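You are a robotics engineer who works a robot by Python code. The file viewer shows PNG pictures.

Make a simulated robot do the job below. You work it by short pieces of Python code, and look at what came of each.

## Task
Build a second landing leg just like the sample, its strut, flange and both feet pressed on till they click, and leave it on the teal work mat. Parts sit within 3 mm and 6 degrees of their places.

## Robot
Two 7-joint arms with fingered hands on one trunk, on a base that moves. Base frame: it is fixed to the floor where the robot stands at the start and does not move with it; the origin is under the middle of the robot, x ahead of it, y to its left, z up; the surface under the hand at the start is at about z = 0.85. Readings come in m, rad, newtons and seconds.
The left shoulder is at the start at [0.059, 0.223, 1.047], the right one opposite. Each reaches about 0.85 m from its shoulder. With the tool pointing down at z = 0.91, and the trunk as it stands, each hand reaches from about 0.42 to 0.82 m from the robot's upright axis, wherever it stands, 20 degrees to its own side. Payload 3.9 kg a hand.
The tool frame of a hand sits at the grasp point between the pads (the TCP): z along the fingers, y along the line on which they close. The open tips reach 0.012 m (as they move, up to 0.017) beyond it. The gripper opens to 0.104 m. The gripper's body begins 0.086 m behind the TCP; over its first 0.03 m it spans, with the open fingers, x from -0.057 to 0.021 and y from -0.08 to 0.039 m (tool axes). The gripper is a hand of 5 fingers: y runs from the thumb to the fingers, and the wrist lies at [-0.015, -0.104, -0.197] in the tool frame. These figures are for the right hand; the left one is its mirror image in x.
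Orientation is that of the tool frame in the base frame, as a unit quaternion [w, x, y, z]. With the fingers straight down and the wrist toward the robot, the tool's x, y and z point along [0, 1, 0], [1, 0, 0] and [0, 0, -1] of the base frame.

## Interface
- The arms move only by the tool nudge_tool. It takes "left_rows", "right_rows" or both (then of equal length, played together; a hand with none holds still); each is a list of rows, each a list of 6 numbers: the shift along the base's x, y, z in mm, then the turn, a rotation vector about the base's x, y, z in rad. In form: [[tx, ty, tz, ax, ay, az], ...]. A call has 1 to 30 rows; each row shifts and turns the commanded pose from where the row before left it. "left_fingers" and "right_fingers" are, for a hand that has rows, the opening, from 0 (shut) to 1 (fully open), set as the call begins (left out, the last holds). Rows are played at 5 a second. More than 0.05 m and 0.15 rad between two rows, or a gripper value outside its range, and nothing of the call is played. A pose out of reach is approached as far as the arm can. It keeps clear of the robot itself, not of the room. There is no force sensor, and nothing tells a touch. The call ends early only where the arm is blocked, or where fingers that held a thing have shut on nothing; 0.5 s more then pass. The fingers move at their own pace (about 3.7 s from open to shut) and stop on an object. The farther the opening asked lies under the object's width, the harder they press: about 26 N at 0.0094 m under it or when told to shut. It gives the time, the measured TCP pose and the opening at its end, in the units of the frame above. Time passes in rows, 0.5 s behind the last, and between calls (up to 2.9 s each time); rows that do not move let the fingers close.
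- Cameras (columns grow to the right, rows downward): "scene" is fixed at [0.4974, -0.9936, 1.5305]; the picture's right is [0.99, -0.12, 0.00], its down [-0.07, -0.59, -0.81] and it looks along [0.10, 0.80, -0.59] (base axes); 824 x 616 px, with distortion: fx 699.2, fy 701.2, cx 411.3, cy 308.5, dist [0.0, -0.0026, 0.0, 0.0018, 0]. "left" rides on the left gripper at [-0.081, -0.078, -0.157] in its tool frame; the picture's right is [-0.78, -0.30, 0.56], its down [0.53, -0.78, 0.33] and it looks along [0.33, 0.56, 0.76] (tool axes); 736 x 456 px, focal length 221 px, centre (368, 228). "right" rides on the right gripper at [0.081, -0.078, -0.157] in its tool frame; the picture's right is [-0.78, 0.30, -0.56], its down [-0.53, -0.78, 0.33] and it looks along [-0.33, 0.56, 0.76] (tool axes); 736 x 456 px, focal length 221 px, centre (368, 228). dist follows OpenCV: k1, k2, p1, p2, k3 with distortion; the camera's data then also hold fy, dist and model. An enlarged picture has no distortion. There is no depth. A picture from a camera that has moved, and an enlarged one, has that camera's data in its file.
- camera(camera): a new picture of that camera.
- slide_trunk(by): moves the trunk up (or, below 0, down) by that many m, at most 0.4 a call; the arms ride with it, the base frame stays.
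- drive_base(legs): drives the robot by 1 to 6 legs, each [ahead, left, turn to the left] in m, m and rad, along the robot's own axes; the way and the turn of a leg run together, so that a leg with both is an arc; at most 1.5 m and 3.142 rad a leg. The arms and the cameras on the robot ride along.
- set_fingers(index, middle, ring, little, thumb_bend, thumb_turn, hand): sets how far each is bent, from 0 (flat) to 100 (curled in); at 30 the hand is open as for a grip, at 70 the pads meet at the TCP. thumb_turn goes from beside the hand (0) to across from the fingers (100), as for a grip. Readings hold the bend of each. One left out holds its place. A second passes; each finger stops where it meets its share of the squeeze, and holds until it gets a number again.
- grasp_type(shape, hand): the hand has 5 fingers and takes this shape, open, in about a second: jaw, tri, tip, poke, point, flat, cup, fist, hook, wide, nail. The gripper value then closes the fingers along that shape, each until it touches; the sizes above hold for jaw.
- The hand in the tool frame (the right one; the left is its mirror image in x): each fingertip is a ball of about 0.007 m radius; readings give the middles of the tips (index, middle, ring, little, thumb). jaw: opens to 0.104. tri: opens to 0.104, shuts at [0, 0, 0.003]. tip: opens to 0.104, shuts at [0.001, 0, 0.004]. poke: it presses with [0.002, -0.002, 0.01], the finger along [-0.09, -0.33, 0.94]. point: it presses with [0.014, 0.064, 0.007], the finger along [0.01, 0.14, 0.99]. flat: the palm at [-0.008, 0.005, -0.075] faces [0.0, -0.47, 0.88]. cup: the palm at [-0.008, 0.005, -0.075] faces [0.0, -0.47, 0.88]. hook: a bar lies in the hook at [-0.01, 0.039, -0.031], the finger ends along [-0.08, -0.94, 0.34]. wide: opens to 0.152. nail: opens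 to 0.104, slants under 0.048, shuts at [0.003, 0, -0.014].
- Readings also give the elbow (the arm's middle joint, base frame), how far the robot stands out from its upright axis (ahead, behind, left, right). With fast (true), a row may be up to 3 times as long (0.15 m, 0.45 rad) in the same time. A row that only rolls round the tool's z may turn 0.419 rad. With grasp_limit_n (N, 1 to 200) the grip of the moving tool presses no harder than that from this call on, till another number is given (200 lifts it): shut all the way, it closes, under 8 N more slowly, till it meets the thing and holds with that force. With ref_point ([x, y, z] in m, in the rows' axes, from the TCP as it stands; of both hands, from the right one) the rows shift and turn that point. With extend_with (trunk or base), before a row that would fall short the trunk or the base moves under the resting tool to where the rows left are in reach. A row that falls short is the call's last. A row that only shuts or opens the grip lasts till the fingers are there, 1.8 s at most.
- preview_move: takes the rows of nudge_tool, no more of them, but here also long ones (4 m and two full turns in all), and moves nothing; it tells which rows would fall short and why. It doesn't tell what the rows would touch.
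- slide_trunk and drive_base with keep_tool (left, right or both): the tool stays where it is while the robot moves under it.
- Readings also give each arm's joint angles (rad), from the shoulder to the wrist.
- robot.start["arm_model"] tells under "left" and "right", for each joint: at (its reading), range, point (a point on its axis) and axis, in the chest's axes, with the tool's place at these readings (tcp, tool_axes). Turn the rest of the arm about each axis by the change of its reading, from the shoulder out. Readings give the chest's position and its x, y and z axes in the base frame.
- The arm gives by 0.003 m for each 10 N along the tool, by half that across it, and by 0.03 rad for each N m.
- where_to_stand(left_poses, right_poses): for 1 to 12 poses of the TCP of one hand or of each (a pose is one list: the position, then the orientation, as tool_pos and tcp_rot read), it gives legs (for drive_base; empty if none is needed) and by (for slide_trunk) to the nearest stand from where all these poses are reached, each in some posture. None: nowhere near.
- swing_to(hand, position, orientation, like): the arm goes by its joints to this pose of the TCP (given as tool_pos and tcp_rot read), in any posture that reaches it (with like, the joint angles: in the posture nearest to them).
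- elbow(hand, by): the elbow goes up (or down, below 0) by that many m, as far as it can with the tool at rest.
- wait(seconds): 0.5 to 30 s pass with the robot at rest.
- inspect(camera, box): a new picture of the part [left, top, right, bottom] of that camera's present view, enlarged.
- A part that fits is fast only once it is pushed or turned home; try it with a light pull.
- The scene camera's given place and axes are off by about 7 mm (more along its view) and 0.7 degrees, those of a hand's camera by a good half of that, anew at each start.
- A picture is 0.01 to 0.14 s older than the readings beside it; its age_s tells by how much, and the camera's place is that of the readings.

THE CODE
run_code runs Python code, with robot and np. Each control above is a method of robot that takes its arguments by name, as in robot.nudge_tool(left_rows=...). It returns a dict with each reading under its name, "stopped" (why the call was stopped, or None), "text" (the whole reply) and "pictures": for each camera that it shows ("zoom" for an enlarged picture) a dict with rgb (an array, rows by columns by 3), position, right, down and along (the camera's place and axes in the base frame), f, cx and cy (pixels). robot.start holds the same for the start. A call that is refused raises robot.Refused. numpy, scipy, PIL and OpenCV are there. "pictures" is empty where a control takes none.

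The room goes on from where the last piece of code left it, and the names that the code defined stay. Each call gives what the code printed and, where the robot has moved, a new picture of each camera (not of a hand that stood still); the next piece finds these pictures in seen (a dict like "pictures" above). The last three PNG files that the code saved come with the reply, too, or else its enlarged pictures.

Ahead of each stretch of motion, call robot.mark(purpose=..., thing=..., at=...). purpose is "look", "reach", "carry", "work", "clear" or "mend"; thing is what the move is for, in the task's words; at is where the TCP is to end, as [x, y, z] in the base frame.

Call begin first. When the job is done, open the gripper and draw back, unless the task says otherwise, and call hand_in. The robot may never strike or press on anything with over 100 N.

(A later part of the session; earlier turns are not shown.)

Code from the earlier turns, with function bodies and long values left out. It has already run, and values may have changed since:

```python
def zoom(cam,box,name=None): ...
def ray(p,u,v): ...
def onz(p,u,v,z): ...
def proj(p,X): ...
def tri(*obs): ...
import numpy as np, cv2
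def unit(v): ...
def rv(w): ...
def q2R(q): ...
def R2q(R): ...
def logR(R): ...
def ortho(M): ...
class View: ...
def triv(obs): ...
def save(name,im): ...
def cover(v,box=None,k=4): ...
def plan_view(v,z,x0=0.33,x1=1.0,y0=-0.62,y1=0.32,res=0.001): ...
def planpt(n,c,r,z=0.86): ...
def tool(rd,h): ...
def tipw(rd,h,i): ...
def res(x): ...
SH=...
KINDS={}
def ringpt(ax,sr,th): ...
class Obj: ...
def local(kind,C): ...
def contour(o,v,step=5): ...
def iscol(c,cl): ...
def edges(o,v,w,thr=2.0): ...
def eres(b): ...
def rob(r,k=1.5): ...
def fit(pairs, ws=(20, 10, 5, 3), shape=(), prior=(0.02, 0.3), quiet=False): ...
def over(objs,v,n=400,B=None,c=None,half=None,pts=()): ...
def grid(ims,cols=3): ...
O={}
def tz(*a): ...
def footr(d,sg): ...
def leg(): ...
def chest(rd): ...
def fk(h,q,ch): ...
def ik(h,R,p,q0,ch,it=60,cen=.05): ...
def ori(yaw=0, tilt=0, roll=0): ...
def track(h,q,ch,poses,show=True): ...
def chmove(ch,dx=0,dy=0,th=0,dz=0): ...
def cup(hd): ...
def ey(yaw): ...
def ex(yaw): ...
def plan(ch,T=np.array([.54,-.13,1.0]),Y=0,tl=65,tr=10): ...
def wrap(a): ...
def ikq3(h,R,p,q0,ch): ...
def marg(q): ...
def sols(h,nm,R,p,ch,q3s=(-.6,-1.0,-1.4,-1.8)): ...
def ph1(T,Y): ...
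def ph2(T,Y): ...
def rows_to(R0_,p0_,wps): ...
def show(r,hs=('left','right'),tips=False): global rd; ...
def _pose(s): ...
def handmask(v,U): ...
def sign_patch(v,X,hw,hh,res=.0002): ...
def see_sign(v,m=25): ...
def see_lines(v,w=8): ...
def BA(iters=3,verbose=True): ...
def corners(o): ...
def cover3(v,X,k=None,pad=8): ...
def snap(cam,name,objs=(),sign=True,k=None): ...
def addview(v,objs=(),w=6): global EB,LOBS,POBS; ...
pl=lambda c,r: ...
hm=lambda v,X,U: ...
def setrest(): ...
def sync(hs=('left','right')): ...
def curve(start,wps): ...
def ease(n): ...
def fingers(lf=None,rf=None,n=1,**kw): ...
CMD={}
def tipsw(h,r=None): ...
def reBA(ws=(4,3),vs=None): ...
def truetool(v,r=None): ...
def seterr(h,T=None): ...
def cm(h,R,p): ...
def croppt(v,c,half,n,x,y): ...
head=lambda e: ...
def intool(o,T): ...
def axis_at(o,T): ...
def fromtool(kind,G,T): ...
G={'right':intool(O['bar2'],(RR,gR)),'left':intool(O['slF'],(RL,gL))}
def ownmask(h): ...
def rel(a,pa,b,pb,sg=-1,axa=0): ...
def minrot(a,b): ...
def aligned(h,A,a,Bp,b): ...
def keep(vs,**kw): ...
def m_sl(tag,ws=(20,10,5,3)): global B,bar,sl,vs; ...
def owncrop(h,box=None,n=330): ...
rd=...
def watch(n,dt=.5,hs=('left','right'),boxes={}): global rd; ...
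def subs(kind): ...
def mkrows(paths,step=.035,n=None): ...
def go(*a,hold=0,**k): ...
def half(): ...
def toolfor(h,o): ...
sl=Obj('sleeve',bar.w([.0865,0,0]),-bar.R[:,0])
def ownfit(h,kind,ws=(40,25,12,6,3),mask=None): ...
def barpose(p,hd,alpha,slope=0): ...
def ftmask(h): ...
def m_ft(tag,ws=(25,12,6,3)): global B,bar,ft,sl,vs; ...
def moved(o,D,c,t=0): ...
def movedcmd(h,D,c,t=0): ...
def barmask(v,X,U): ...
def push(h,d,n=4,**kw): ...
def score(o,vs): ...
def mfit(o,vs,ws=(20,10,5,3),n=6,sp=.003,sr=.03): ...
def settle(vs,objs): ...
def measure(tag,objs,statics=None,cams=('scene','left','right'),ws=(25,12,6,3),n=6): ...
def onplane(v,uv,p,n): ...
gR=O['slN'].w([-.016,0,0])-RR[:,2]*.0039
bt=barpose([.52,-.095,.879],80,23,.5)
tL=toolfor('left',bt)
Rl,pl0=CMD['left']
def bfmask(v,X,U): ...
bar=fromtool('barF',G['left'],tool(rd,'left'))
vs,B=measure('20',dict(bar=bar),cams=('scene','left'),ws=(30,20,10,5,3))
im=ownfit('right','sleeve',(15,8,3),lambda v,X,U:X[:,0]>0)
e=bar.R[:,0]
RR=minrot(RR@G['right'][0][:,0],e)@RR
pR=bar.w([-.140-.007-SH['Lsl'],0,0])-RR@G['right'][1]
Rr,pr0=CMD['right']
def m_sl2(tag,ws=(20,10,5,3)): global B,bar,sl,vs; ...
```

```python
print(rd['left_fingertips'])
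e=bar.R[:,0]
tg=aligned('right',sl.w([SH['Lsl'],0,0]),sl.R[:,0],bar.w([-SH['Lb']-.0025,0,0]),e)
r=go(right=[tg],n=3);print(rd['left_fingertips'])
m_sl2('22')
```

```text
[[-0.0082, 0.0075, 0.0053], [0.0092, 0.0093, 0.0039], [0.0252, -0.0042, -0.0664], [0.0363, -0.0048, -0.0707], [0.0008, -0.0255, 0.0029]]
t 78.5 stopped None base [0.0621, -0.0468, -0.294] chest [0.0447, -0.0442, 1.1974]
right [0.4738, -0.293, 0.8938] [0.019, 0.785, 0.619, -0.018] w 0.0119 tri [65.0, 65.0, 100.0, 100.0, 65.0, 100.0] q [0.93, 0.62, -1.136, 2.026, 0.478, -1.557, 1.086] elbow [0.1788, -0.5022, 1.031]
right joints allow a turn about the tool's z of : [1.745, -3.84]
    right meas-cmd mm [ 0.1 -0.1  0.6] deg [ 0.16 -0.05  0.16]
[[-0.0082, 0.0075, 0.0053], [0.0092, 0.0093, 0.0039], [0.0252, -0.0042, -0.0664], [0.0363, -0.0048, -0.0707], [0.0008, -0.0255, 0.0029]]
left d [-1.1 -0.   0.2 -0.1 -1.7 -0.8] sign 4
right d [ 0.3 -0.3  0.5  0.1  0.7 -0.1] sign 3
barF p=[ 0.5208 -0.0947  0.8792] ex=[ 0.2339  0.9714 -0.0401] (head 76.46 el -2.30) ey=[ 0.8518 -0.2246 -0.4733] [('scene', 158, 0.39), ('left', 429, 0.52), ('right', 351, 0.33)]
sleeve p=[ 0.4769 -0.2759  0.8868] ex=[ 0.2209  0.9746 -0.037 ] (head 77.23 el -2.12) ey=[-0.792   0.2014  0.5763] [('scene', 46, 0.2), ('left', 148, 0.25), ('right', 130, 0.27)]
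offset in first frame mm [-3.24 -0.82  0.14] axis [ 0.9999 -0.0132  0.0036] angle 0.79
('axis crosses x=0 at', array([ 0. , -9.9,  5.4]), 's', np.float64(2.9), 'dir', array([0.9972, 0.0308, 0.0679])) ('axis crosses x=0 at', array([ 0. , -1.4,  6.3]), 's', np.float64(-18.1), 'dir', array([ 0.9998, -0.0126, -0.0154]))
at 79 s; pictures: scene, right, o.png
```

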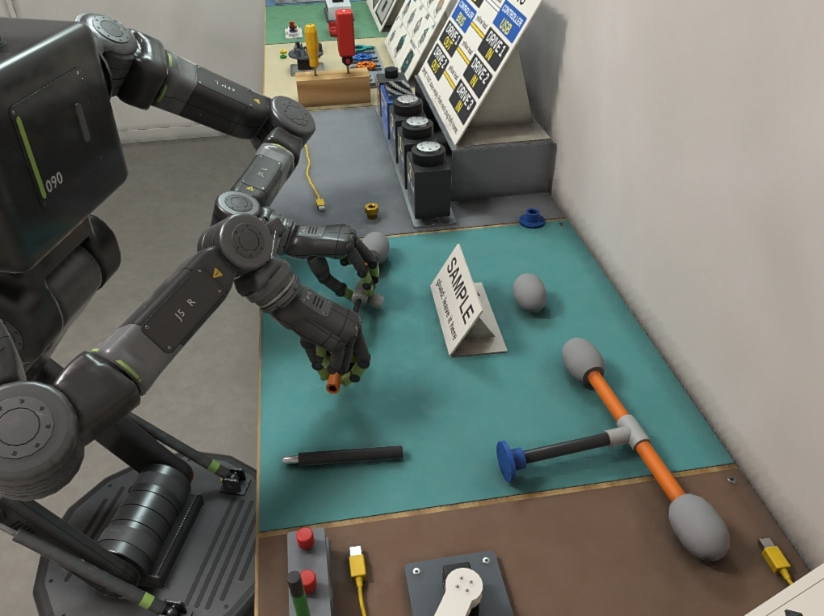

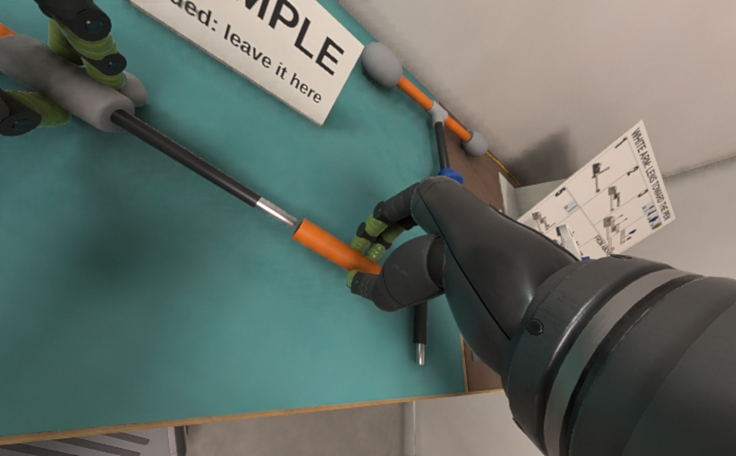

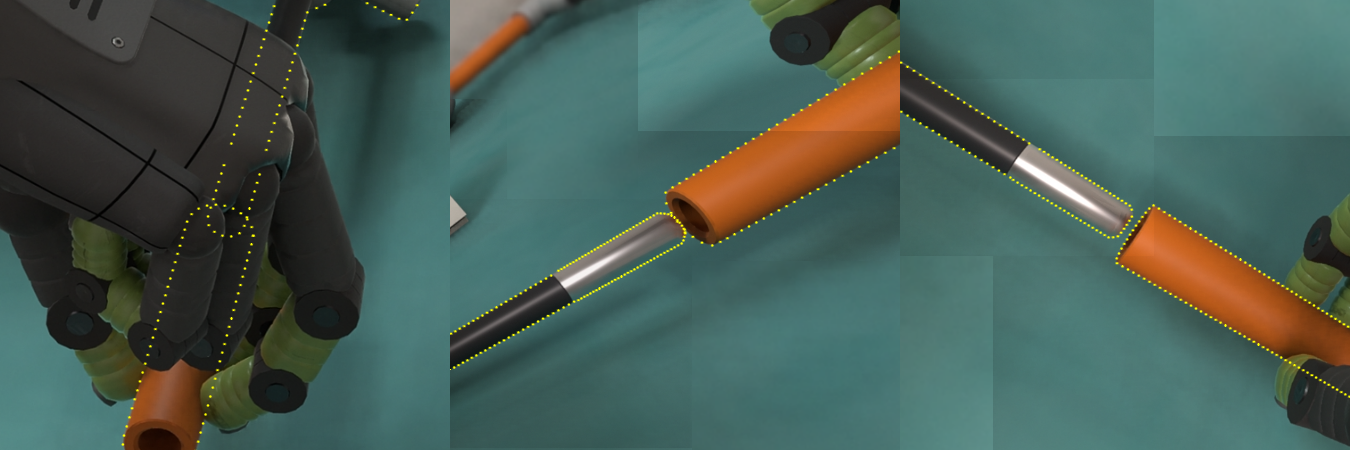

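```python
e=bar.R[:,0]
w1=aligned('right',sl.w([SH['Lsl'],0,0]),sl.R[:,0],bar.w([-SH['Lb']-.001,0,0]),e);w2=(w1[0],w1[1]+e*.024)
robot.mark(purpose='work',thing='slide the second orange sleeve onto the crossbar',at=(w2[1]+e*.094).tolist())
r=go(right=[w1,w2],n=6,tips=True);print(rd['left_fingertips'])
bf0=bfmask
bfmask=lambda v,X,U:bf0(v,X,U)&(X[:,0]>-.11)
m_sl2('23')
```

```text
t 80.2 stopped None base [0.0621, -0.0468, -0.294] chest [0.0434, -0.0437, 1.1985]
right [0.4802, -0.2676, 0.893] [0.02, 0.79, 0.613, -0.022] w 0.0121 tri [65.0, 66.0, 100.0, 100.0, 65.0, 100.0] q [0.953, 0.536, -1.176, 1.993, 0.447, -1.613, 1.133] elbow [0.1974, -0.483, 1.0271]
   tips [[0.0091, 0.0129, 0.003], [-0.0091, 0.0128, 0.004], [-0.0249, -0.0035, -0.0663], [-0.0368, -0.0057, -0.0707], [0.0007, -0.014, 0.003]]
right joints allow a turn about the tool's z of : [1.745, -4.014]
    right meas-cmd mm [ 0.4 -0.2  0.9] deg [-0.04  0.2   0.02]
[[-0.0082, 0.0075, 0.0053], [0.0092, 0.0093, 0.0039], [0.0252, -0.0042, -0.0664], [0.0363, -0.0048, -0.0707], [0.0003, -0.0253, 0.003]]
left d [-1.1 -0.1  0.3 -0.3 -1.7 -0.7] sign 4
right d [ 0.6 -0.2 -0.   0.1  0.7  0.6] sign 3
barF p=[ 0.5208 -0.0951  0.8789] ex=[ 0.2193  0.975  -0.0373] (head 77.33 el -2.14) ey=[ 0.8643 -0.2118 -0.4561] [('scene', 138, 0.29), ('left', 287, 0.43), ('right', 260, 0.17)]
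sleeve p=[ 0.4843 -0.2511  0.8854] ex=[ 0.266   0.9617 -0.0669] (head 74.54 el -3.84) ey=[-0.7231  0.2449  0.6458] [('scene', 45, 0.42), ('left', 157, 0.71), ('right', 117, 0.27)]
offset in first frame mm [22.89  0.88  0.35] axis [0.9984 0.0567 0.0043] angle 3.26
('axis crosses x=0 at', array([  0. , -10. ,   5.7]), 's', np.float64(3.3), 'dir', array([0.9981, 0.0197, 0.0577])) ('axis crosses x=0 at', array([ 0. , -0.9,  6.9]), 's', np.float64(-17.9), 'dir', array([0.9998, 0.018 , 0.0076]))
at 80 s; pictures: scene, right, o.png
```

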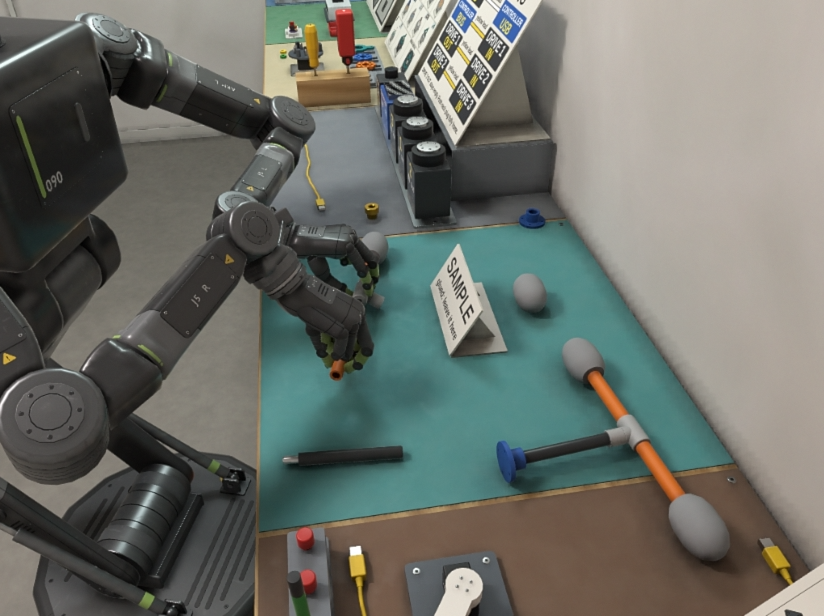

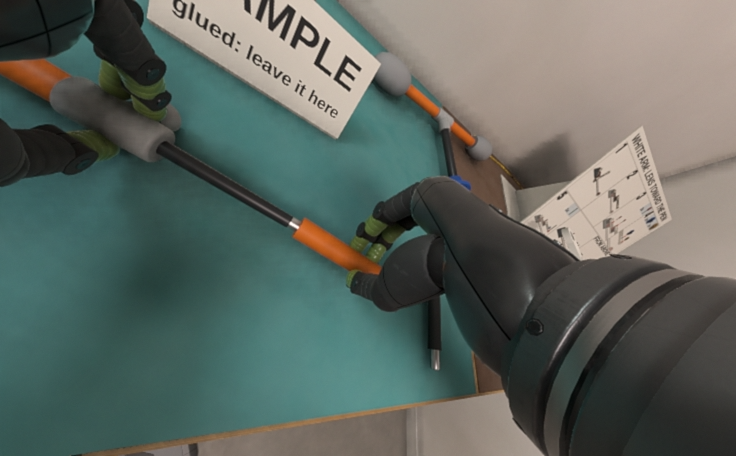

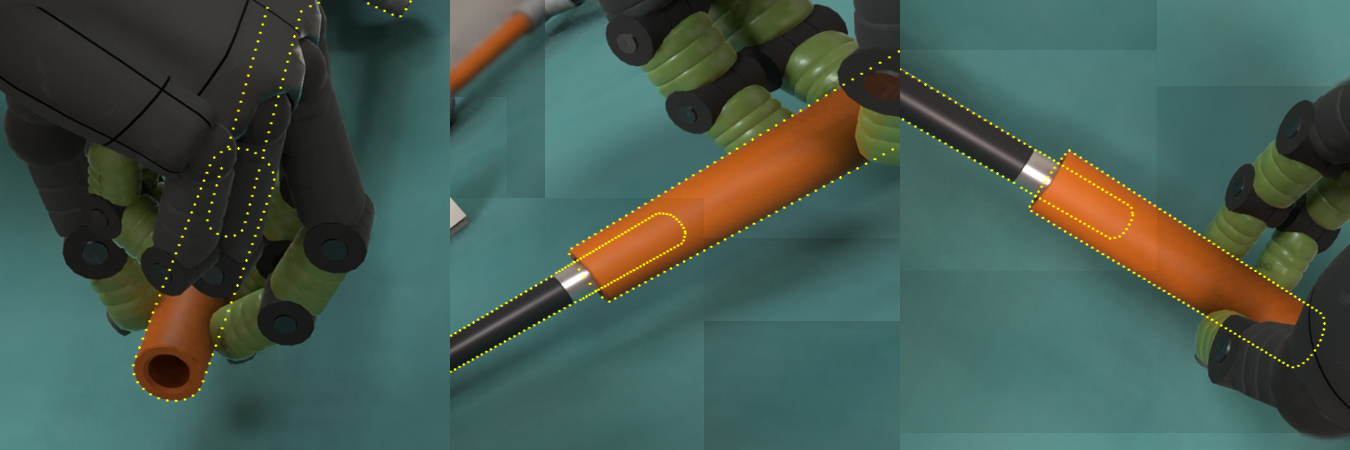

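```python
R_,p_=CMD['right']
r=go(right=[(R_,p_+e*.094+np.array([.0005,0,-.0005]))],step=.016,tips=True);print(rd['left_fingertips'])
save('o.png',robot.camera(camera='left')['pictures']['left']['rgb'])
ch=chest(rd);b_=rd['robot x, y, heading']
def chat(x,y,th):
    b_=rd['robot x, y, heading'];c=chest(rd);D=rv([0,0,np.radians(th)-b_[2]]);return D@c[0],D@(c[1]-[b_[0],b_[1],0])+np.array([x,y,0])
for st in[(.07,.05,16),(.075,.0,18)]:
    c2=chat(*st);print(st)
    sols('left','now',*CMD['left'],c2,(-1.4,-1.6,-1.8));sols('right','now',*CMD['right'],c2,(-1.1,-1.3,-1.5))
    for a in [('ftF',ori(-3,0),[.788,-.122,.88]),('ft pre',ori(-12,0),[.48,-.28,.89]),('strut',ori(87.2,0),[.465,-.407,.862]),('cup55',cup(55),[.863,.131,.94]),('cup70',cup(70),[.863,.131,.94])]: sols('right',*a,c2,(-1.1,-1.3,-1.5))
```

```text
t 82.7 stopped None base [0.0621, -0.0468, -0.294] chest [0.0442, -0.0439, 1.197]
right [0.5014, -0.1769, 0.8888] [0.021, 0.789, 0.614, -0.022] w 0.0121 tri [65.0, 66.0, 100.0, 100.0, 65.0, 100.0] q [0.983, 0.264, -1.25, 1.841, 0.367, -1.702, 1.208] elbow [0.2523, -0.4098, 1.0184]
   tips [[0.0091, 0.0129, 0.003], [-0.0091, 0.0128, 0.004], [-0.0249, -0.0035, -0.0663], [-0.0368, -0.0057, -0.0707], [-0.0004, -0.0151, 0.0034]]
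right joints allow a turn about the tool's z of : [0.524, -3.84]
    right meas-cmd mm [-0.9 -0.8  1. ] deg [-0.13  0.13  0.19]
[[-0.0054, 0.0073, 0.0048], [0.0081, 0.0093, 0.0048], [0.0252, -0.0042, -0.0664], [0.0363, -0.0048, -0.0707], [0.0009, -0.025, 0.0027]]
(0.07, 0.05, 16)
l now      | 0.7 -0.2 -1.4 1.5 -0.5 -1.2 1.2 m0.18/0.18 e0.23,0.94 | 0.9 -0.2 -1.6 1.5 -0.3 -1.3 1.4 m0.20/0.03 e0.28,0.99 | 1.1 -0.2 -1.8 1.5 -0.1 -1.4 1.6 m0.17/-0.14 e0.32,1.04
r now      | 0.7 1.3 -1.1 2.4 0.5 -1.5 1.6 m0.13/0.13 e0.31,1.12 | 0.9 1.3 -1.3 2.4 0.5 -1.5 1.6 m0.13/0.13 e0.31,1.14 | 1.1 1.3 -1.5 2.4 0.5 -1.5 1.7 m0.13/0.13 e0.32,1.15
r ftF      | 1.1 0.7 -1.1 1.2 0.8 -1.1 0.8 m0.93/0.47 e0.43,1.09 | 1.2 0.8 -1.3 1.2 0.8 -1.0 0.9 m0.99/0.56 e0.43,1.11 | 1.3 0.8 -1.5 1.2 0.9 -0.9 0.9 m1.06/0.65 e0.44,1.13
r ft pre   | 0.5 1.8 -1.1 2.4 0.5 -0.9 1.7 m0.14/0.14 e0.22,1.25 | 0.7 1.8 -1.3 2.4 0.5 -1.0 1.6 m0.14/0.14 e0.21,1.24 | 1.0 1.8 -1.5 2.4 0.5 -1.0 1.5 m0.14/0.14 e0.20,1.22
r strut    | 0.4 1.7 -1.1 1.5 2.6 -1.1 -2.0 m0.24/0.82 e0.23,1.24 | 0.7 1.7 -1.3 1.5 2.5 -1.1 -2.0 m0.31/0.83 e0.22,1.23 | 0.9 1.7 -1.5 1.5 2.5 -1.1 -1.9 m0.37/0.84 e0.22,1.22
r cup55    | 1.0 0.2 -1.1 0.6 -1.3 -0.4 -2.4 m0.59/0.59 e0.43,1.02 | 1.1 0.2 -1.3 0.6 -1.1 -0.5 -2.4 m0.59/0.59 e0.43,1.03 | 1.1 0.2 -1.5 0.6 -1.0 -0.6 -2.3 m0.59/0.59 e0.44,1.05
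r cup70    | 1.1 0.2 -1.1 0.4 -2.5 -0.4 -1.2 m0.32/0.32 e0.44,1.04 | 1.1 0.2 -1.3 0.4 -2.2 -0.4 -1.3 m0.32/0.32 e0.44,1.05 | 1.1 0.2 -1.5 0.4 -2.0 -0.4 -1.3 m0.32/0.32 e0.44,1.05
(0.075, 0.0, 18)
l now      | 0.7 -0.1 -1.4 1.7 -0.4 -1.2 1.1 m0.31/0.14 e0.23,0.94 | 0.9 -0.1 -1.6 1.7 -0.3 -1.3 1.4 m0.32/0.02 e0.27,0.98 | 1.1 -0.1 -1.8 1.7 -0.2 -1.3 1.6 m0.30/-0.12 e0.31,1.04
r now      | 0.7 1.2 -1.1 2.4 0.5 -1.7 1.7 m0.11/0.11 e0.35,1.09 | 0.9 1.2 -1.3 2.4 0.5 -1.7 1.7 m0.11/0.11 e0.36,1.11 | 1.1 1.2 -1.5 2.4 0.5 -1.6 1.8 m0.11/0.11 e0.37,1.13
r ftF      | 1.1 0.7 -1.1 1.2 0.7 -1.1 0.9 m0.87/0.41 e0.45,1.08 | 1.2 0.7 -1.3 1.2 0.8 -1.1 1.0 m0.93/0.50 e0.45,1.11 | 1.3 0.7 -1.5 1.2 0.9 -1.0 1.1 m0.99/0.59 e0.46,1.13
r ft pre   | 0.5 1.7 -1.1 2.5 0.5 -1.1 1.7 m0.05/0.05 e0.26,1.22 | 0.8 1.7 -1.3 2.5 0.5 -1.2 1.7 m0.05/0.05 e0.26,1.21 | 1.0 1.7 -1.5 2.5 0.5 -1.2 1.7 m0.05/0.05 e0.25,1.21
r strut    | 0.4 1.8 -1.1 1.6 2.7 -0.9 -2.0 m0.18/0.74 e0.25,1.26 | 0.6 1.8 -1.3 1.6 2.6 -0.9 -1.9 m0.30/0.77 e0.24,1.25 | 0.9 1.8 -1.5 1.6 2.5 -1.0 -1.8 m0.39/0.78 e0.23,1.23
r cup55    | 1.0 0.1 -1.1 0.5 -1.3 -0.5 -2.4 m0.51/0.51 e0.44,1.03 | 1.1 0.1 -1.3 0.5 -1.1 -0.5 -2.4 m0.51/0.51 e0.44,1.04 | 1.1 0.1 -1.5 0.5 -1.0 -0.6 -2.3 m0.51/0.51 e0.45,1.05
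r cup70    | 1.1 0.1 -1.1 0.3 -2.3 -0.4 -1.4 m0.27/0.27 e0.44,1.04 | 1.1 0.1 -1.3 0.3 -2.1 -0.4 -1.4 m0.27/0.27 e0.45,1.05 | 1.1 0.1 -1.5 0.3 -1.9 -0.4 -1.4 m0.27/0.27 e0.45,1.05
at 83 s; pictures: scene, right, o.png
```

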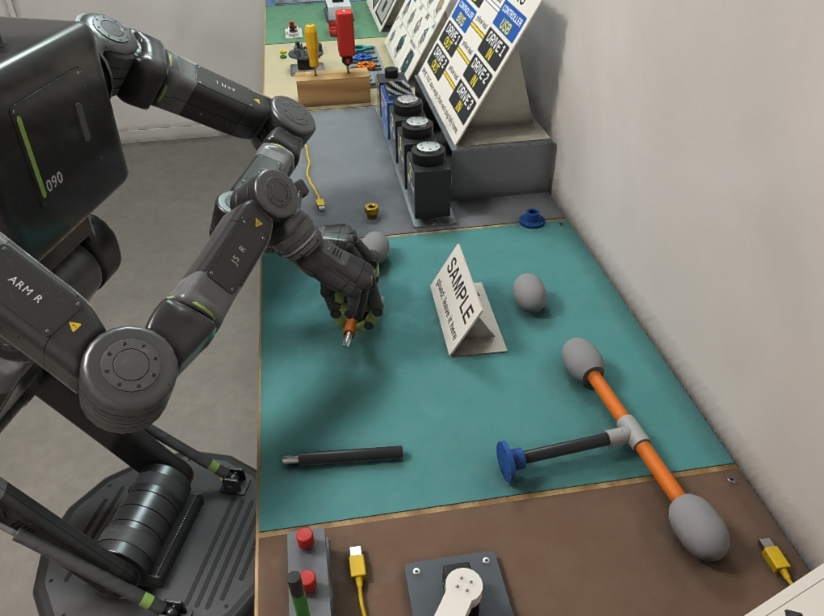

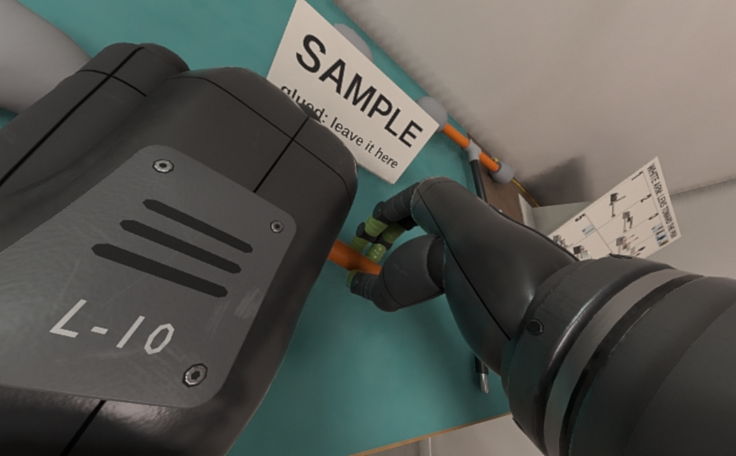

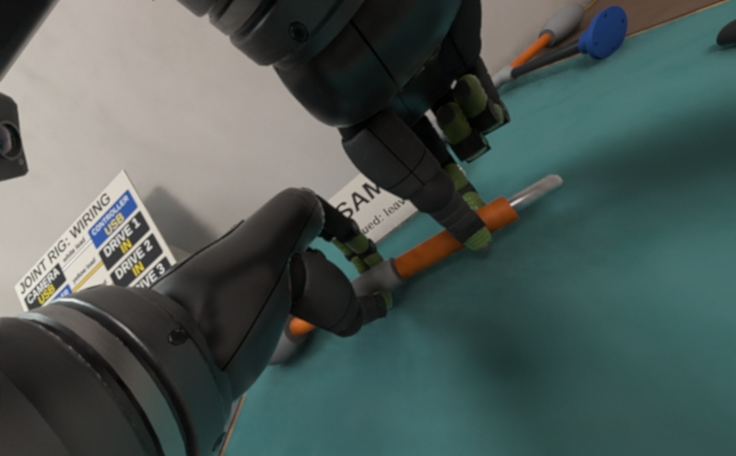

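```python
gR=O['ftF'].w([.033,0,0])+[0,0,.003];print(gR)
robot.mark(purpose='reach',thing='far foot',at=gR.tolist())
R_,p_=CMD['right']
r=go(right=[(R_,p_-e*.008+[0,0,.03]),(ori(-8,0),[.60,-.19,.985])],rf=.66,hold=3,step=.035)
r=robot.drive_base(legs=[[.012,.09,.575]],keep_tool='both');show(r,tips=True)
```

```text
[ 0.7885 -0.1258  0.8763]
t 86.3 stopped None base [0.0621, -0.0468, -0.294] chest [0.044, -0.0423, 1.1964]
right [0.6012, -0.19, 0.9861] [-0.002, 0.754, 0.657, 0.001] w 0.0718 tri [44.0, 44.0, 95.0, 96.0, 42.0, 99.0] q [1.206, 0.182, -1.07, 1.527, 0.609, -1.562, 0.906] elbow [0.294, -0.3979, 1.0807]
right joints allow a turn about the tool's z of : [1.745, -1.92]
    right meas-cmd mm [1.2 0.  1.1] deg [0.25 0.06 0.13]
t 91.5 stopped None base [0.0785, 0.0374, 0.278] chest [0.0557, 0.031, 1.1967]
left [0.5257, -0.0946, 0.8886] [0.213, 0.737, 0.617, 0.178] w 0.0112 tri [68.0, 68.0, 100.0, 100.0, 58.0, 100.0] q [0.969, -0.171, -1.686, 1.578, -0.241, -1.346, 1.477] elbow [0.2984, 0.2558, 1.0068]
   tips [[-0.0079, 0.0064, 0.0053], [0.0087, 0.0097, 0.0051], [0.0252, -0.0042, -0.0664], [0.0363, -0.0048, -0.0707], [0.0006, -0.025, 0.0031]]
right [0.5999, -0.1929, 0.9851] [-0.001, 0.756, 0.654, 0.001] w 0.0718 tri [44.0, 44.0, 95.0, 96.0, 42.0, 99.0] q [0.805, 1.239, -0.705, 2.138, 0.829, -1.522, 1.148] elbow [0.3322, -0.4372, 1.1226]
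   tips [[0.0091, 0.0412, 0.0039], [-0.0087, 0.0413, 0.0038], [-0.0253, -0.0061, -0.0568], [-0.0358, -0.0089, -0.0616], [0.0001, -0.0426, 0.004]]
at 92 s; pictures: scene, right
```

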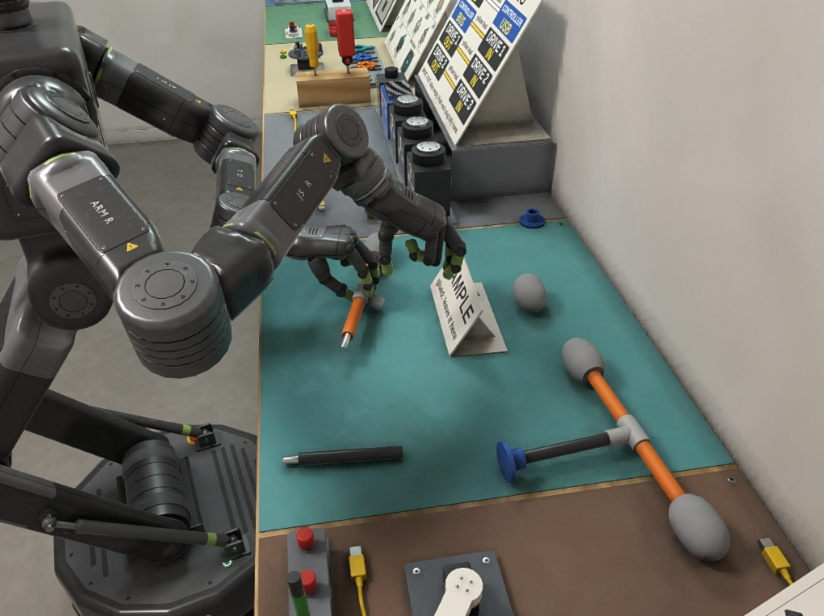

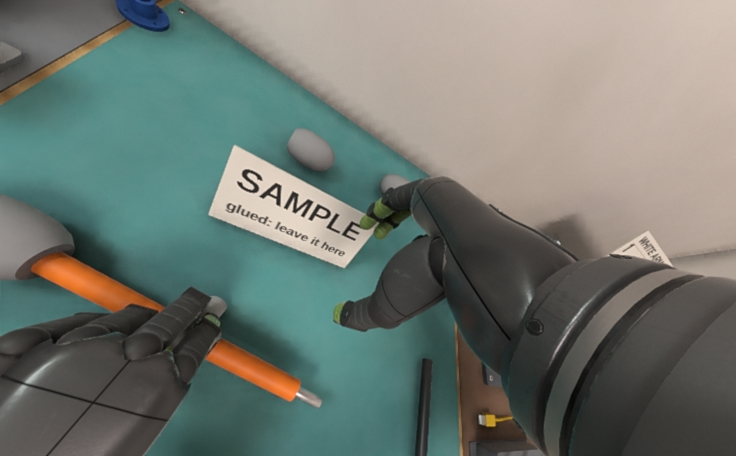

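```python
sync();ERR={h:(np.eye(3),np.zeros(3)) for h in CMD}
vs,B=measure('24',{},dict(right=['ftF','flange']),cams=('right',));print(O['ftF'],O['flange'],[(len(b['E']),np.median(np.abs(eres(b))).round(2)) for b in B])
RR=ori(head(-O['ftF'].R[:,0])-90,0);gR=O['ftF'].w([.033,0,0]);gR[2]=.874+.0036
r=go(right=[(RR,gR+[-.02,-.007,.095]),(RR,gR+[0,0,.055]),(RR,gR)],step=.035,tips=True)
O['ftF'].mask=lambda v,X,U:(X[:,0]<.025) if getattr(v,'name','')=='R25' else np.ones(len(X),bool)
vs,B=measure('25',{},dict(right=['ftF']),cams=('right',));print(axis_at(O['ftF'],truetool(vs[0])),[(len(b['E']),np.median(np.abs(eres(b))).round(2)) for b in B])
save('o.png',over(O['ftF'],vs[0],350))
```

```text
right d [-0.1  0.7 -0.3 -0.3 -0.3 -0.6] sign 6
foot p=[ 0.79   -0.0929  0.8732] ex=[-0.0456 -0.999   0.0001] (head -92.61 el 0.01) ey=[ 0.9035 -0.0413 -0.4266] flange p=[0.8635 0.1312 0.8491] ex=[0.0065 0.0074 1.    ] (head 48.81 el 89.44) ey=[ 0.9999 -0.0121 -0.0064] [(123, np.float64(0.23)), (169, np.float64(0.67))]
t 94.5 stopped None base [0.0785, 0.0373, 0.278] chest [0.0573, 0.0306, 1.1974]
right [0.789, -0.1219, 0.8788] [-0.001, 0.724, 0.69, 0.0] w 0.0718 tri [44.0, 44.0, 95.0, 96.0, 42.0, 99.0] q [1.002, 0.672, -0.864, 1.206, 0.62, -1.168, 0.731] elbow [0.4272, -0.2948, 1.0569]
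   tips [[0.0091, 0.0412, 0.0039], [-0.0087, 0.0413, 0.0038], [-0.0253, -0.0061, -0.0568], [-0.0358, -0.0089, -0.0616], [0.0001, -0.0426, 0.004]]
right joints allow a turn about the tool's z of : [1.222, -1.222]
    right meas-cmd mm [0.5 4.  1.2] deg [ 0.08  0.08 -0.14]
right d [ 0.3  0.4  0.1 -0.4  0.4 -0.1] sign 0
('axis crosses x=0 at', array([ 0. , -0.1,  5.6]), 's', np.float64(29.6), 'dir', array([-1.    ,  0.0026, -0.0009])) [(117, np.float64(0.23))]
at 95 s; pictures: scene, right, o.png
```

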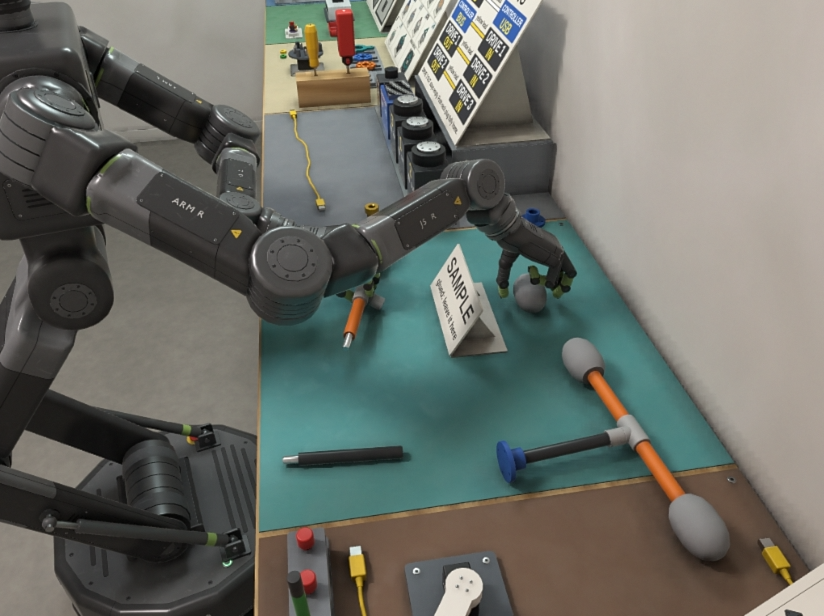

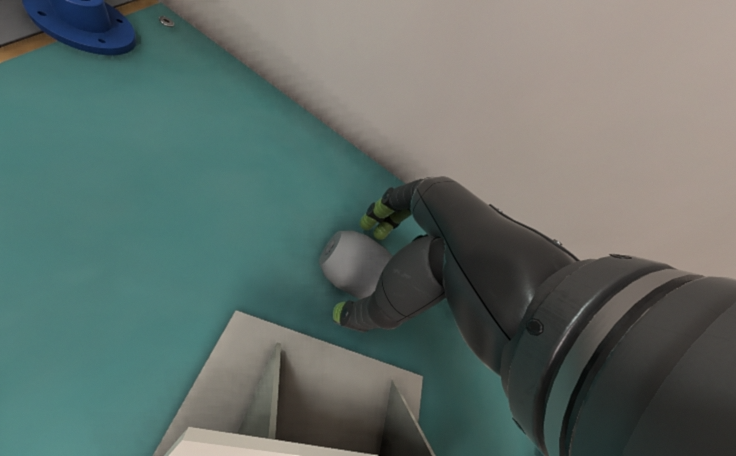

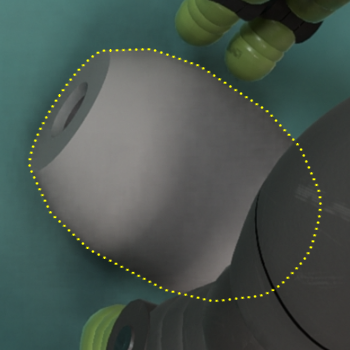

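```python
CMD['right']=(CMD['right'][0],CMD['right'][1]+np.array([.0004,.0035,.0007]))
r=push('right',[0,-.003,-.002],n=1,rf=0,grasp_limit_n=14)
if rd['right_gripper_width']>.046: r=fingers(rf=0,n=1)
G['right']=intool(O['ftF'],tool(rd,'right'))
im=ownfit('right','foot',(20,10,5,3),lambda v,X,U:X[:,0]<.02)
KINDS['barG']=lambda:subs('bar')[2:5]+leg()[2:5]
def bgmask(v,X,U):
    if v.cam=='left': return (X[:,0]<.004)
    if v.cam=='right': return (X[:,0]<-.015)
    return (X[:,0]<-.015)|(X[:,1]>.02)&(X[:,0]<.02)
bar=fromtool('barG',G['left'],tool(rd,'left'));bar.mask=bgmask
vs,B=measure('26',dict(bar=bar),cams=('scene','left'),ws=(30,20,10,5,3));keep(vs,left=bar);print(G['left'],bar.w([.141,0,0]),rd['left_fingertips'])
save('o.png',grid([over(bar,v,400) for v in vs]+[im]))
```

```text
t 95.2 stopped None base [0.0785, 0.0373, 0.278] chest [0.0573, 0.0306, 1.1974]
right [0.7898, -0.1263, 0.8768] [-0.001, 0.724, 0.69, 0.0] w 0.061 tri [48.0, 50.0, 95.0, 96.0, 44.0, 99.0] q [0.997, 0.677, -0.862, 1.206, 0.621, -1.162, 0.73] elbow [0.4237, -0.2926, 1.0585]
   tips [[0.0087, 0.0342, 0.0047], [-0.0094, 0.0331, 0.0039], [-0.0253, -0.0061, -0.0568], [-0.0358, -0.0089, -0.0616], [0.0002, -0.0398, 0.0038]]
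right joints allow a turn about the tool's z of : [1.222, -1.222]
    right meas-cmd mm [ 0.9 -0.9  0.5] deg [ 0.08  0.08 -0.14]
t 96.4 stopped None base [0.0785, 0.0373, 0.278] chest [0.0573, 0.0306, 1.1974]
right [0.7897, -0.1261, 0.8769] [0.0, 0.724, 0.69, -0.001] w 0.0413 tri [58.0, 58.0, 97.0, 98.0, 52.0, 100.0] q [0.997, 0.675, -0.862, 1.206, 0.621, -1.162, 0.73] elbow [0.4247, -0.2928, 1.0555]
   tips [[0.0095, 0.0225, 0.0046], [-0.0081, 0.0222, 0.0046], [-0.0245, -0.0073, -0.0583], [-0.0364, -0.0072, -0.064], [0.0006, -0.0364, 0.0032]]
right joints allow a turn about the tool's z of : [1.222, -1.222]
right ('axis crosses x=0 at', array([ 0. , -7.3,  5. ]), 's', np.float64(33.2), 'dir', array([-0.9987, -0.0441,  0.0258])) [(104, 0.19)] foot p=[ 0.7855 -0.0927  0.8727] ex=[-0.0921 -0.9955 -0.0243] (head -95.28 el -1.39) ey=[ 0.9011 -0.0729 -0.4275]
left d [ 0.4  0.1 -0.3 -0.1  0.7  0.2] sign 4
barG p=[ 0.5216 -0.0965  0.8781] ex=[ 0.2338  0.9714 -0.0419] (head 76.47 el -2.40) ey=[ 0.8545 -0.2259 -0.4677] [('scene', 158, 0.16), ('left', 360, 0.98)]
(array([[ 0.9974, -0.0712, -0.0089],
       [ 0.0277,  0.4964, -0.8677],
       [ 0.0662,  0.8652,  0.4971]]), array([-0.0005, -0.0086,  0.0048])) [0.5546 0.0405 0.8722] [[-0.0079, 0.0064, 0.0053], [0.0087, 0.0097, 0.0051], [0.0252, -0.0042, -0.0664], [0.0363, -0.0048, -0.0707], [-0.0003, -0.0249, 0.0032]]
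at 96 s; pictures: scene, right, o.png
```

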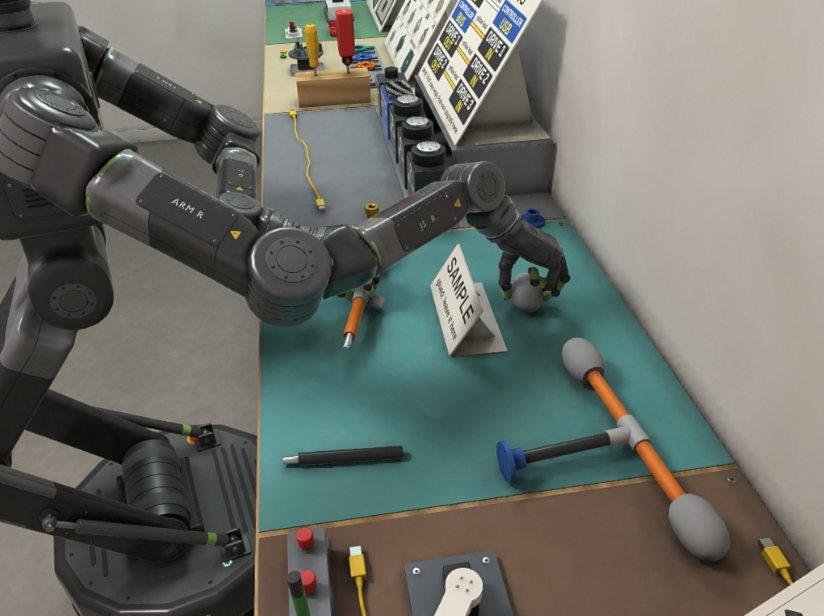

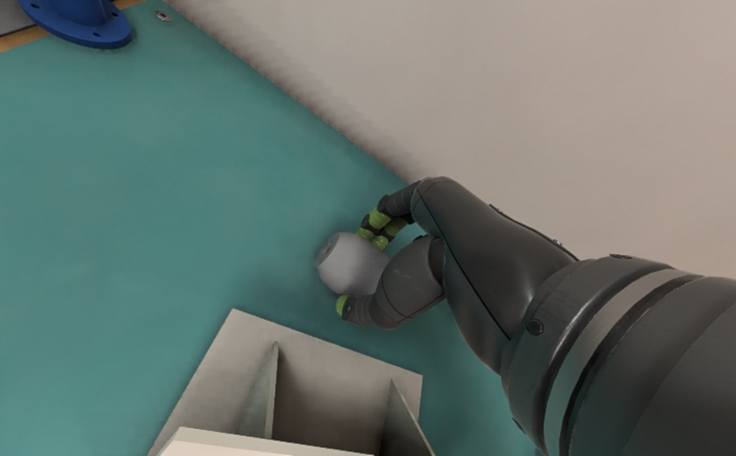

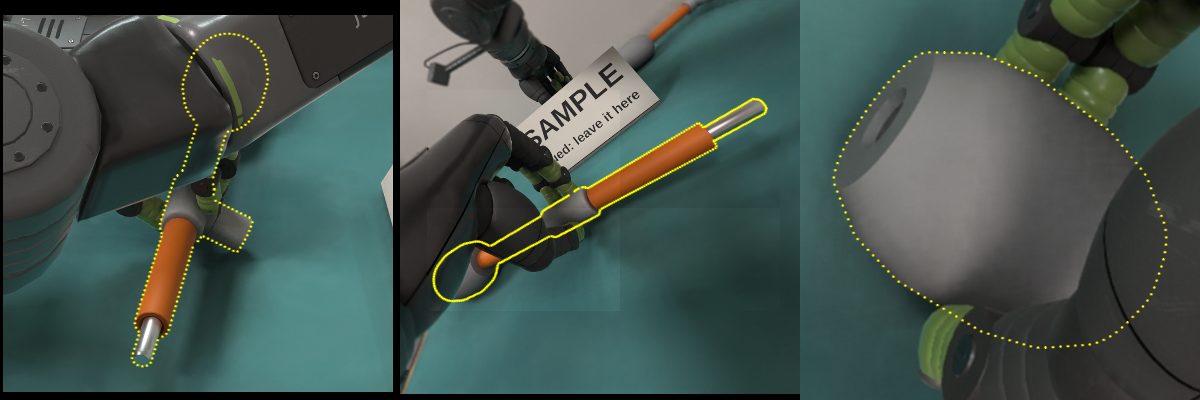

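```python
seterr('right');e=bar.R[:,0]
RR=ori(head(e)-90,-2);RR=minrot(RR@G['right'][0][:,0],-e)@RR;pR=bar.w([-.148,0,0])+[0,0,.0005]-RR@G['right'][1];print(pR)
Rr,pr0=CMD['right']
robot.mark(purpose='carry',thing='far foot to the right end of the crossbar',at=pR.tolist())
r=go(right=[(Rr,pr0+[0,-.004,.055]),(Rr,[.755,-.165,.987]),(ori(-8,0),[.63,-.25,.98]),(RR,pR-e*.015+[.02,0,.018]),cm('right',RR,pR)],step=.035,tips=True)
def bgmask(v,X,U):
    m=(X[:,0]<-.112)|(X[:,0]>-.021)
    if v.cam=='left': return m&(X[:,0]<.004)
    if v.cam=='right': return m&(X[:,0]<-.012)
    return (X[:,0]>.14)|(X[:,1]>.02)&(X[:,0]<.02)
def m_ft2(tag,ws=(25,12,6,3),pin=True):
    global bar,ft,sl,vs,B
    bar=Obj('barF',bar.p,bar.R[:,0],bar.R[:,1]);bar.mask=bgmask
    if not pin: bar.kind='barG';bar.mask=lambda v,X,U:(X[:,0]>-.1)&((X[:,0]<(.004 if v.cam=='left' else -.012)) if v.cam!='scene' else bgmask(v,X,U))
    ft=fromtool('foot',G['right'],tool(rd,'right'));ft.mask=ftmask('right')
    vs,B=measure(tag,dict(bar=bar,ft=ft),ws=ws)
    rel(bar,[-SH['Lb'],0,0],ft,[0,0,0],-1)
    print(axis_at(bar,truetool(vs[1])),axis_at(ft,truetool(vs[2])));keep(vs,right=ft,left=bar)
    save('o.png',grid([over([bar,ft],v,450,c=bar.w([-.1,0,0]),half=.11) for v in vs]))
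m_ft2('27')
```

```text
err right [ 0.8 -0.7  0.6] [-0.08  0.08 -0.14]
[ 0.4866 -0.2736  0.8909]
t 100.5 stopped None base [0.0785, 0.0373, 0.278] chest [0.0561, 0.0297, 1.1978]
right [0.4853, -0.2737, 0.8896] [0.006, 0.771, 0.636, -0.036] w 0.039 tri [58.0, 59.0, 100.0, 100.0, 52.0, 99.0] q [0.424, 1.709, -0.929, 2.388, 0.571, -1.091, 1.562] elbow [0.244, -0.4852, 1.2325]
   tips [[0.009, 0.0216, 0.005], [-0.0081, 0.0207, 0.0037], [-0.0252, -0.0037, -0.0667], [-0.0364, -0.0053, -0.0711], [0.001, -0.037, 0.0035]]
right joints allow a turn about the tool's z of : [1.571, -0.698]
    right meas-cmd mm [-0.6 -0.8 -0.7] deg [ 0.07 -0.04 -0.08]
left d [-0.4 -0.4  0.1  0.1 -0.2 -0.6] sign 4
right d [-0.5 -0.2  0.1  0.1 -0.5 -0.2] sign 3
barF p=[ 0.5208 -0.0971  0.8791] ex=[ 0.2349  0.9712 -0.039 ] (head 76.40 el -2.23) ey=[ 0.8476 -0.2243 -0.4809] [('scene', 85, 0.18), ('left', 194, 0.23), ('right', 113, 0.33)]
foot p=[ 0.4863 -0.241   0.8851] ex=[-0.2354 -0.9705  0.0522] (head -103.64 el 2.99) ey=[ 0.8393 -0.2301 -0.4926] [('scene', 83, 0.49), ('left', 89, 0.78), ('right', 104, 0.55)]
offset in first frame mm [-8.01  0.14 -0.37] axis [0.9999 0.007  0.0112] angle 0.76
('axis crosses x=0 at', array([ 0. , -8.8,  5.1]), 's', np.float64(2.3), 'dir', array([0.9975, 0.0312, 0.0633])) ('axis crosses x=0 at', array([ 0. , -6.7,  2.8]), 's', np.float64(32.0), 'dir', array([-0.9988, -0.0476,  0.0124]))
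at 101 s; pictures: scene, right, o.png
```

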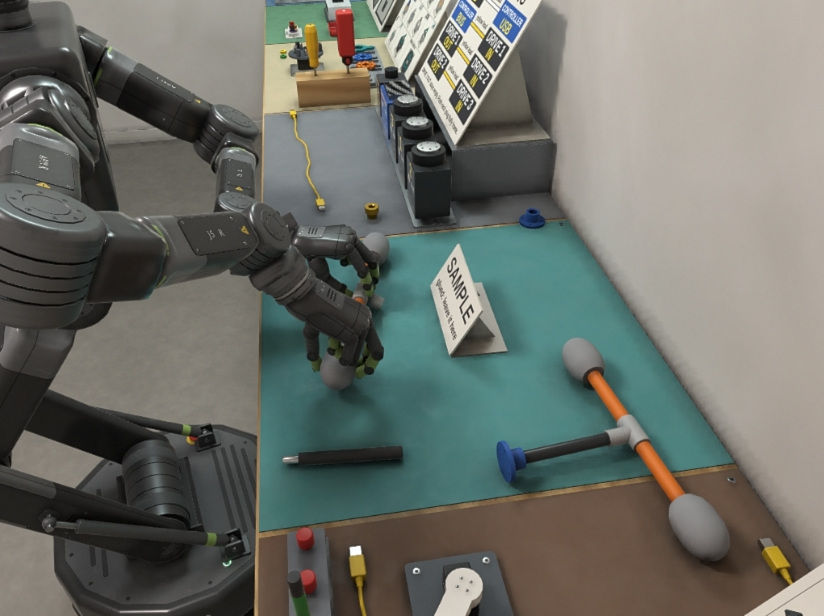

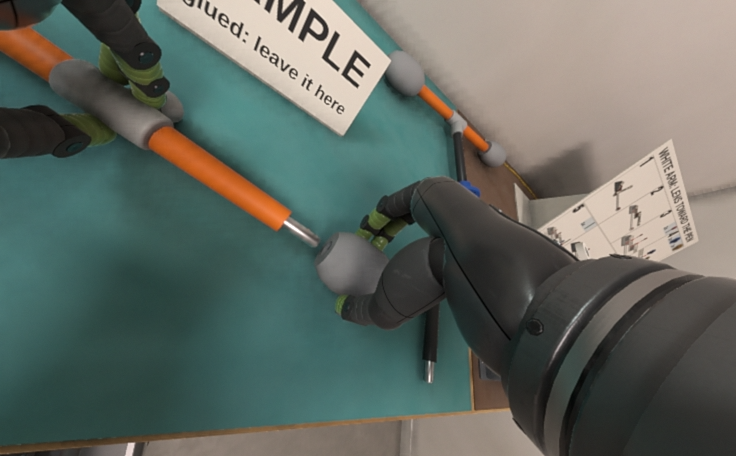

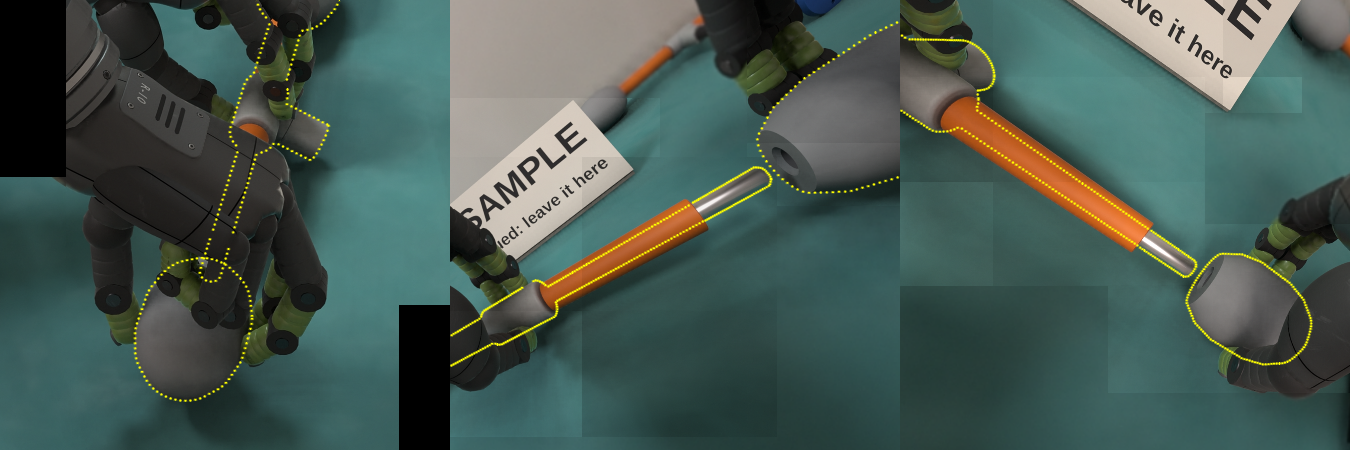

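```python
e=bar.R[:,0]
w1=aligned('right',ft.p,ft.R[:,0],bar.w([-.142,0,0]),-e);w2=(w1[0],w1[1]+e*.026)
robot.mark(purpose='work',thing='press the second foot onto the crossbar',at=(w2[1]+e*.008).tolist())
r=go(right=[w1,w2],n=8,tips=True);print(rd['left_fingertips'])
m_ft2('28',pin=False,ws=(15,8,3))
```

```text
t 102.4 stopped None base [0.0785, 0.0373, 0.278] chest [0.0562, 0.0299, 1.1978]
right [0.4927, -0.2476, 0.8865] [0.003, 0.769, 0.639, -0.035] w 0.0385 tri [61.0, 59.0, 100.0, 100.0, 50.0, 100.0] q [0.445, 1.581, -0.885, 2.388, 0.581, -1.222, 1.525] elbow [0.2597, -0.4794, 1.1935]
   tips [[0.0084, 0.0187, 0.0034], [-0.0096, 0.0222, 0.0038], [-0.0252, -0.0037, -0.0667], [-0.0364, -0.0053, -0.0711], [-0.0038, -0.038, 0.0034]]
right joints allow a turn about the tool's z of : [1.571, -0.698]
    right meas-cmd mm [-0.4 -5.9 -1.9] deg [-0.32  0.27  0.28]
[[-0.0077, 0.0061, 0.0042], [0.0092, 0.0097, 0.0054], [0.0252, -0.0042, -0.0664], [0.0363, -0.0048, -0.0707], [0.0038, -0.0246, 0.0022]]
left d [-1.   0.1 -0.  -0.3 -1.5 -0.7] sign 4
right d [-0.6  0.7  0.7 -1.5 -0.7 -0.5] sign 3
barG p=[ 0.5239 -0.0894  0.8782] ex=[0.3531 0.9356 0.0018] (head 69.32 el 0.10) ey=[ 0.8012 -0.3014 -0.5169] [('scene', 89, 0.31), ('left', 226, 1.26), ('right', 200, 0.47)]
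foot p=[ 0.4879 -0.2152  0.8815] ex=[-0.1343 -0.9907 -0.0217] (head -97.72 el -1.24) ey=[ 0.869  -0.1072 -0.4831] [('scene', 77, 1.03), ('left', 28, 1.4)]
offset in first frame mm [ 9.68  7.37 -8.56] axis [ 0.9743 -0.2022  0.0988] angle 13.01
('axis crosses x=0 at', array([ 0. , -8.5,  5.6]), 's', np.float64(1.8), 'dir', array([0.9819, 0.1571, 0.1059])) ('axis crosses x=0 at', array([ 0. , -8.3,  4.9]), 's', np.float64(31.6), 'dir', array([-0.9957,  0.0518,  0.0772]))
at 102 s; pictures: scene, right, left, o.png
```

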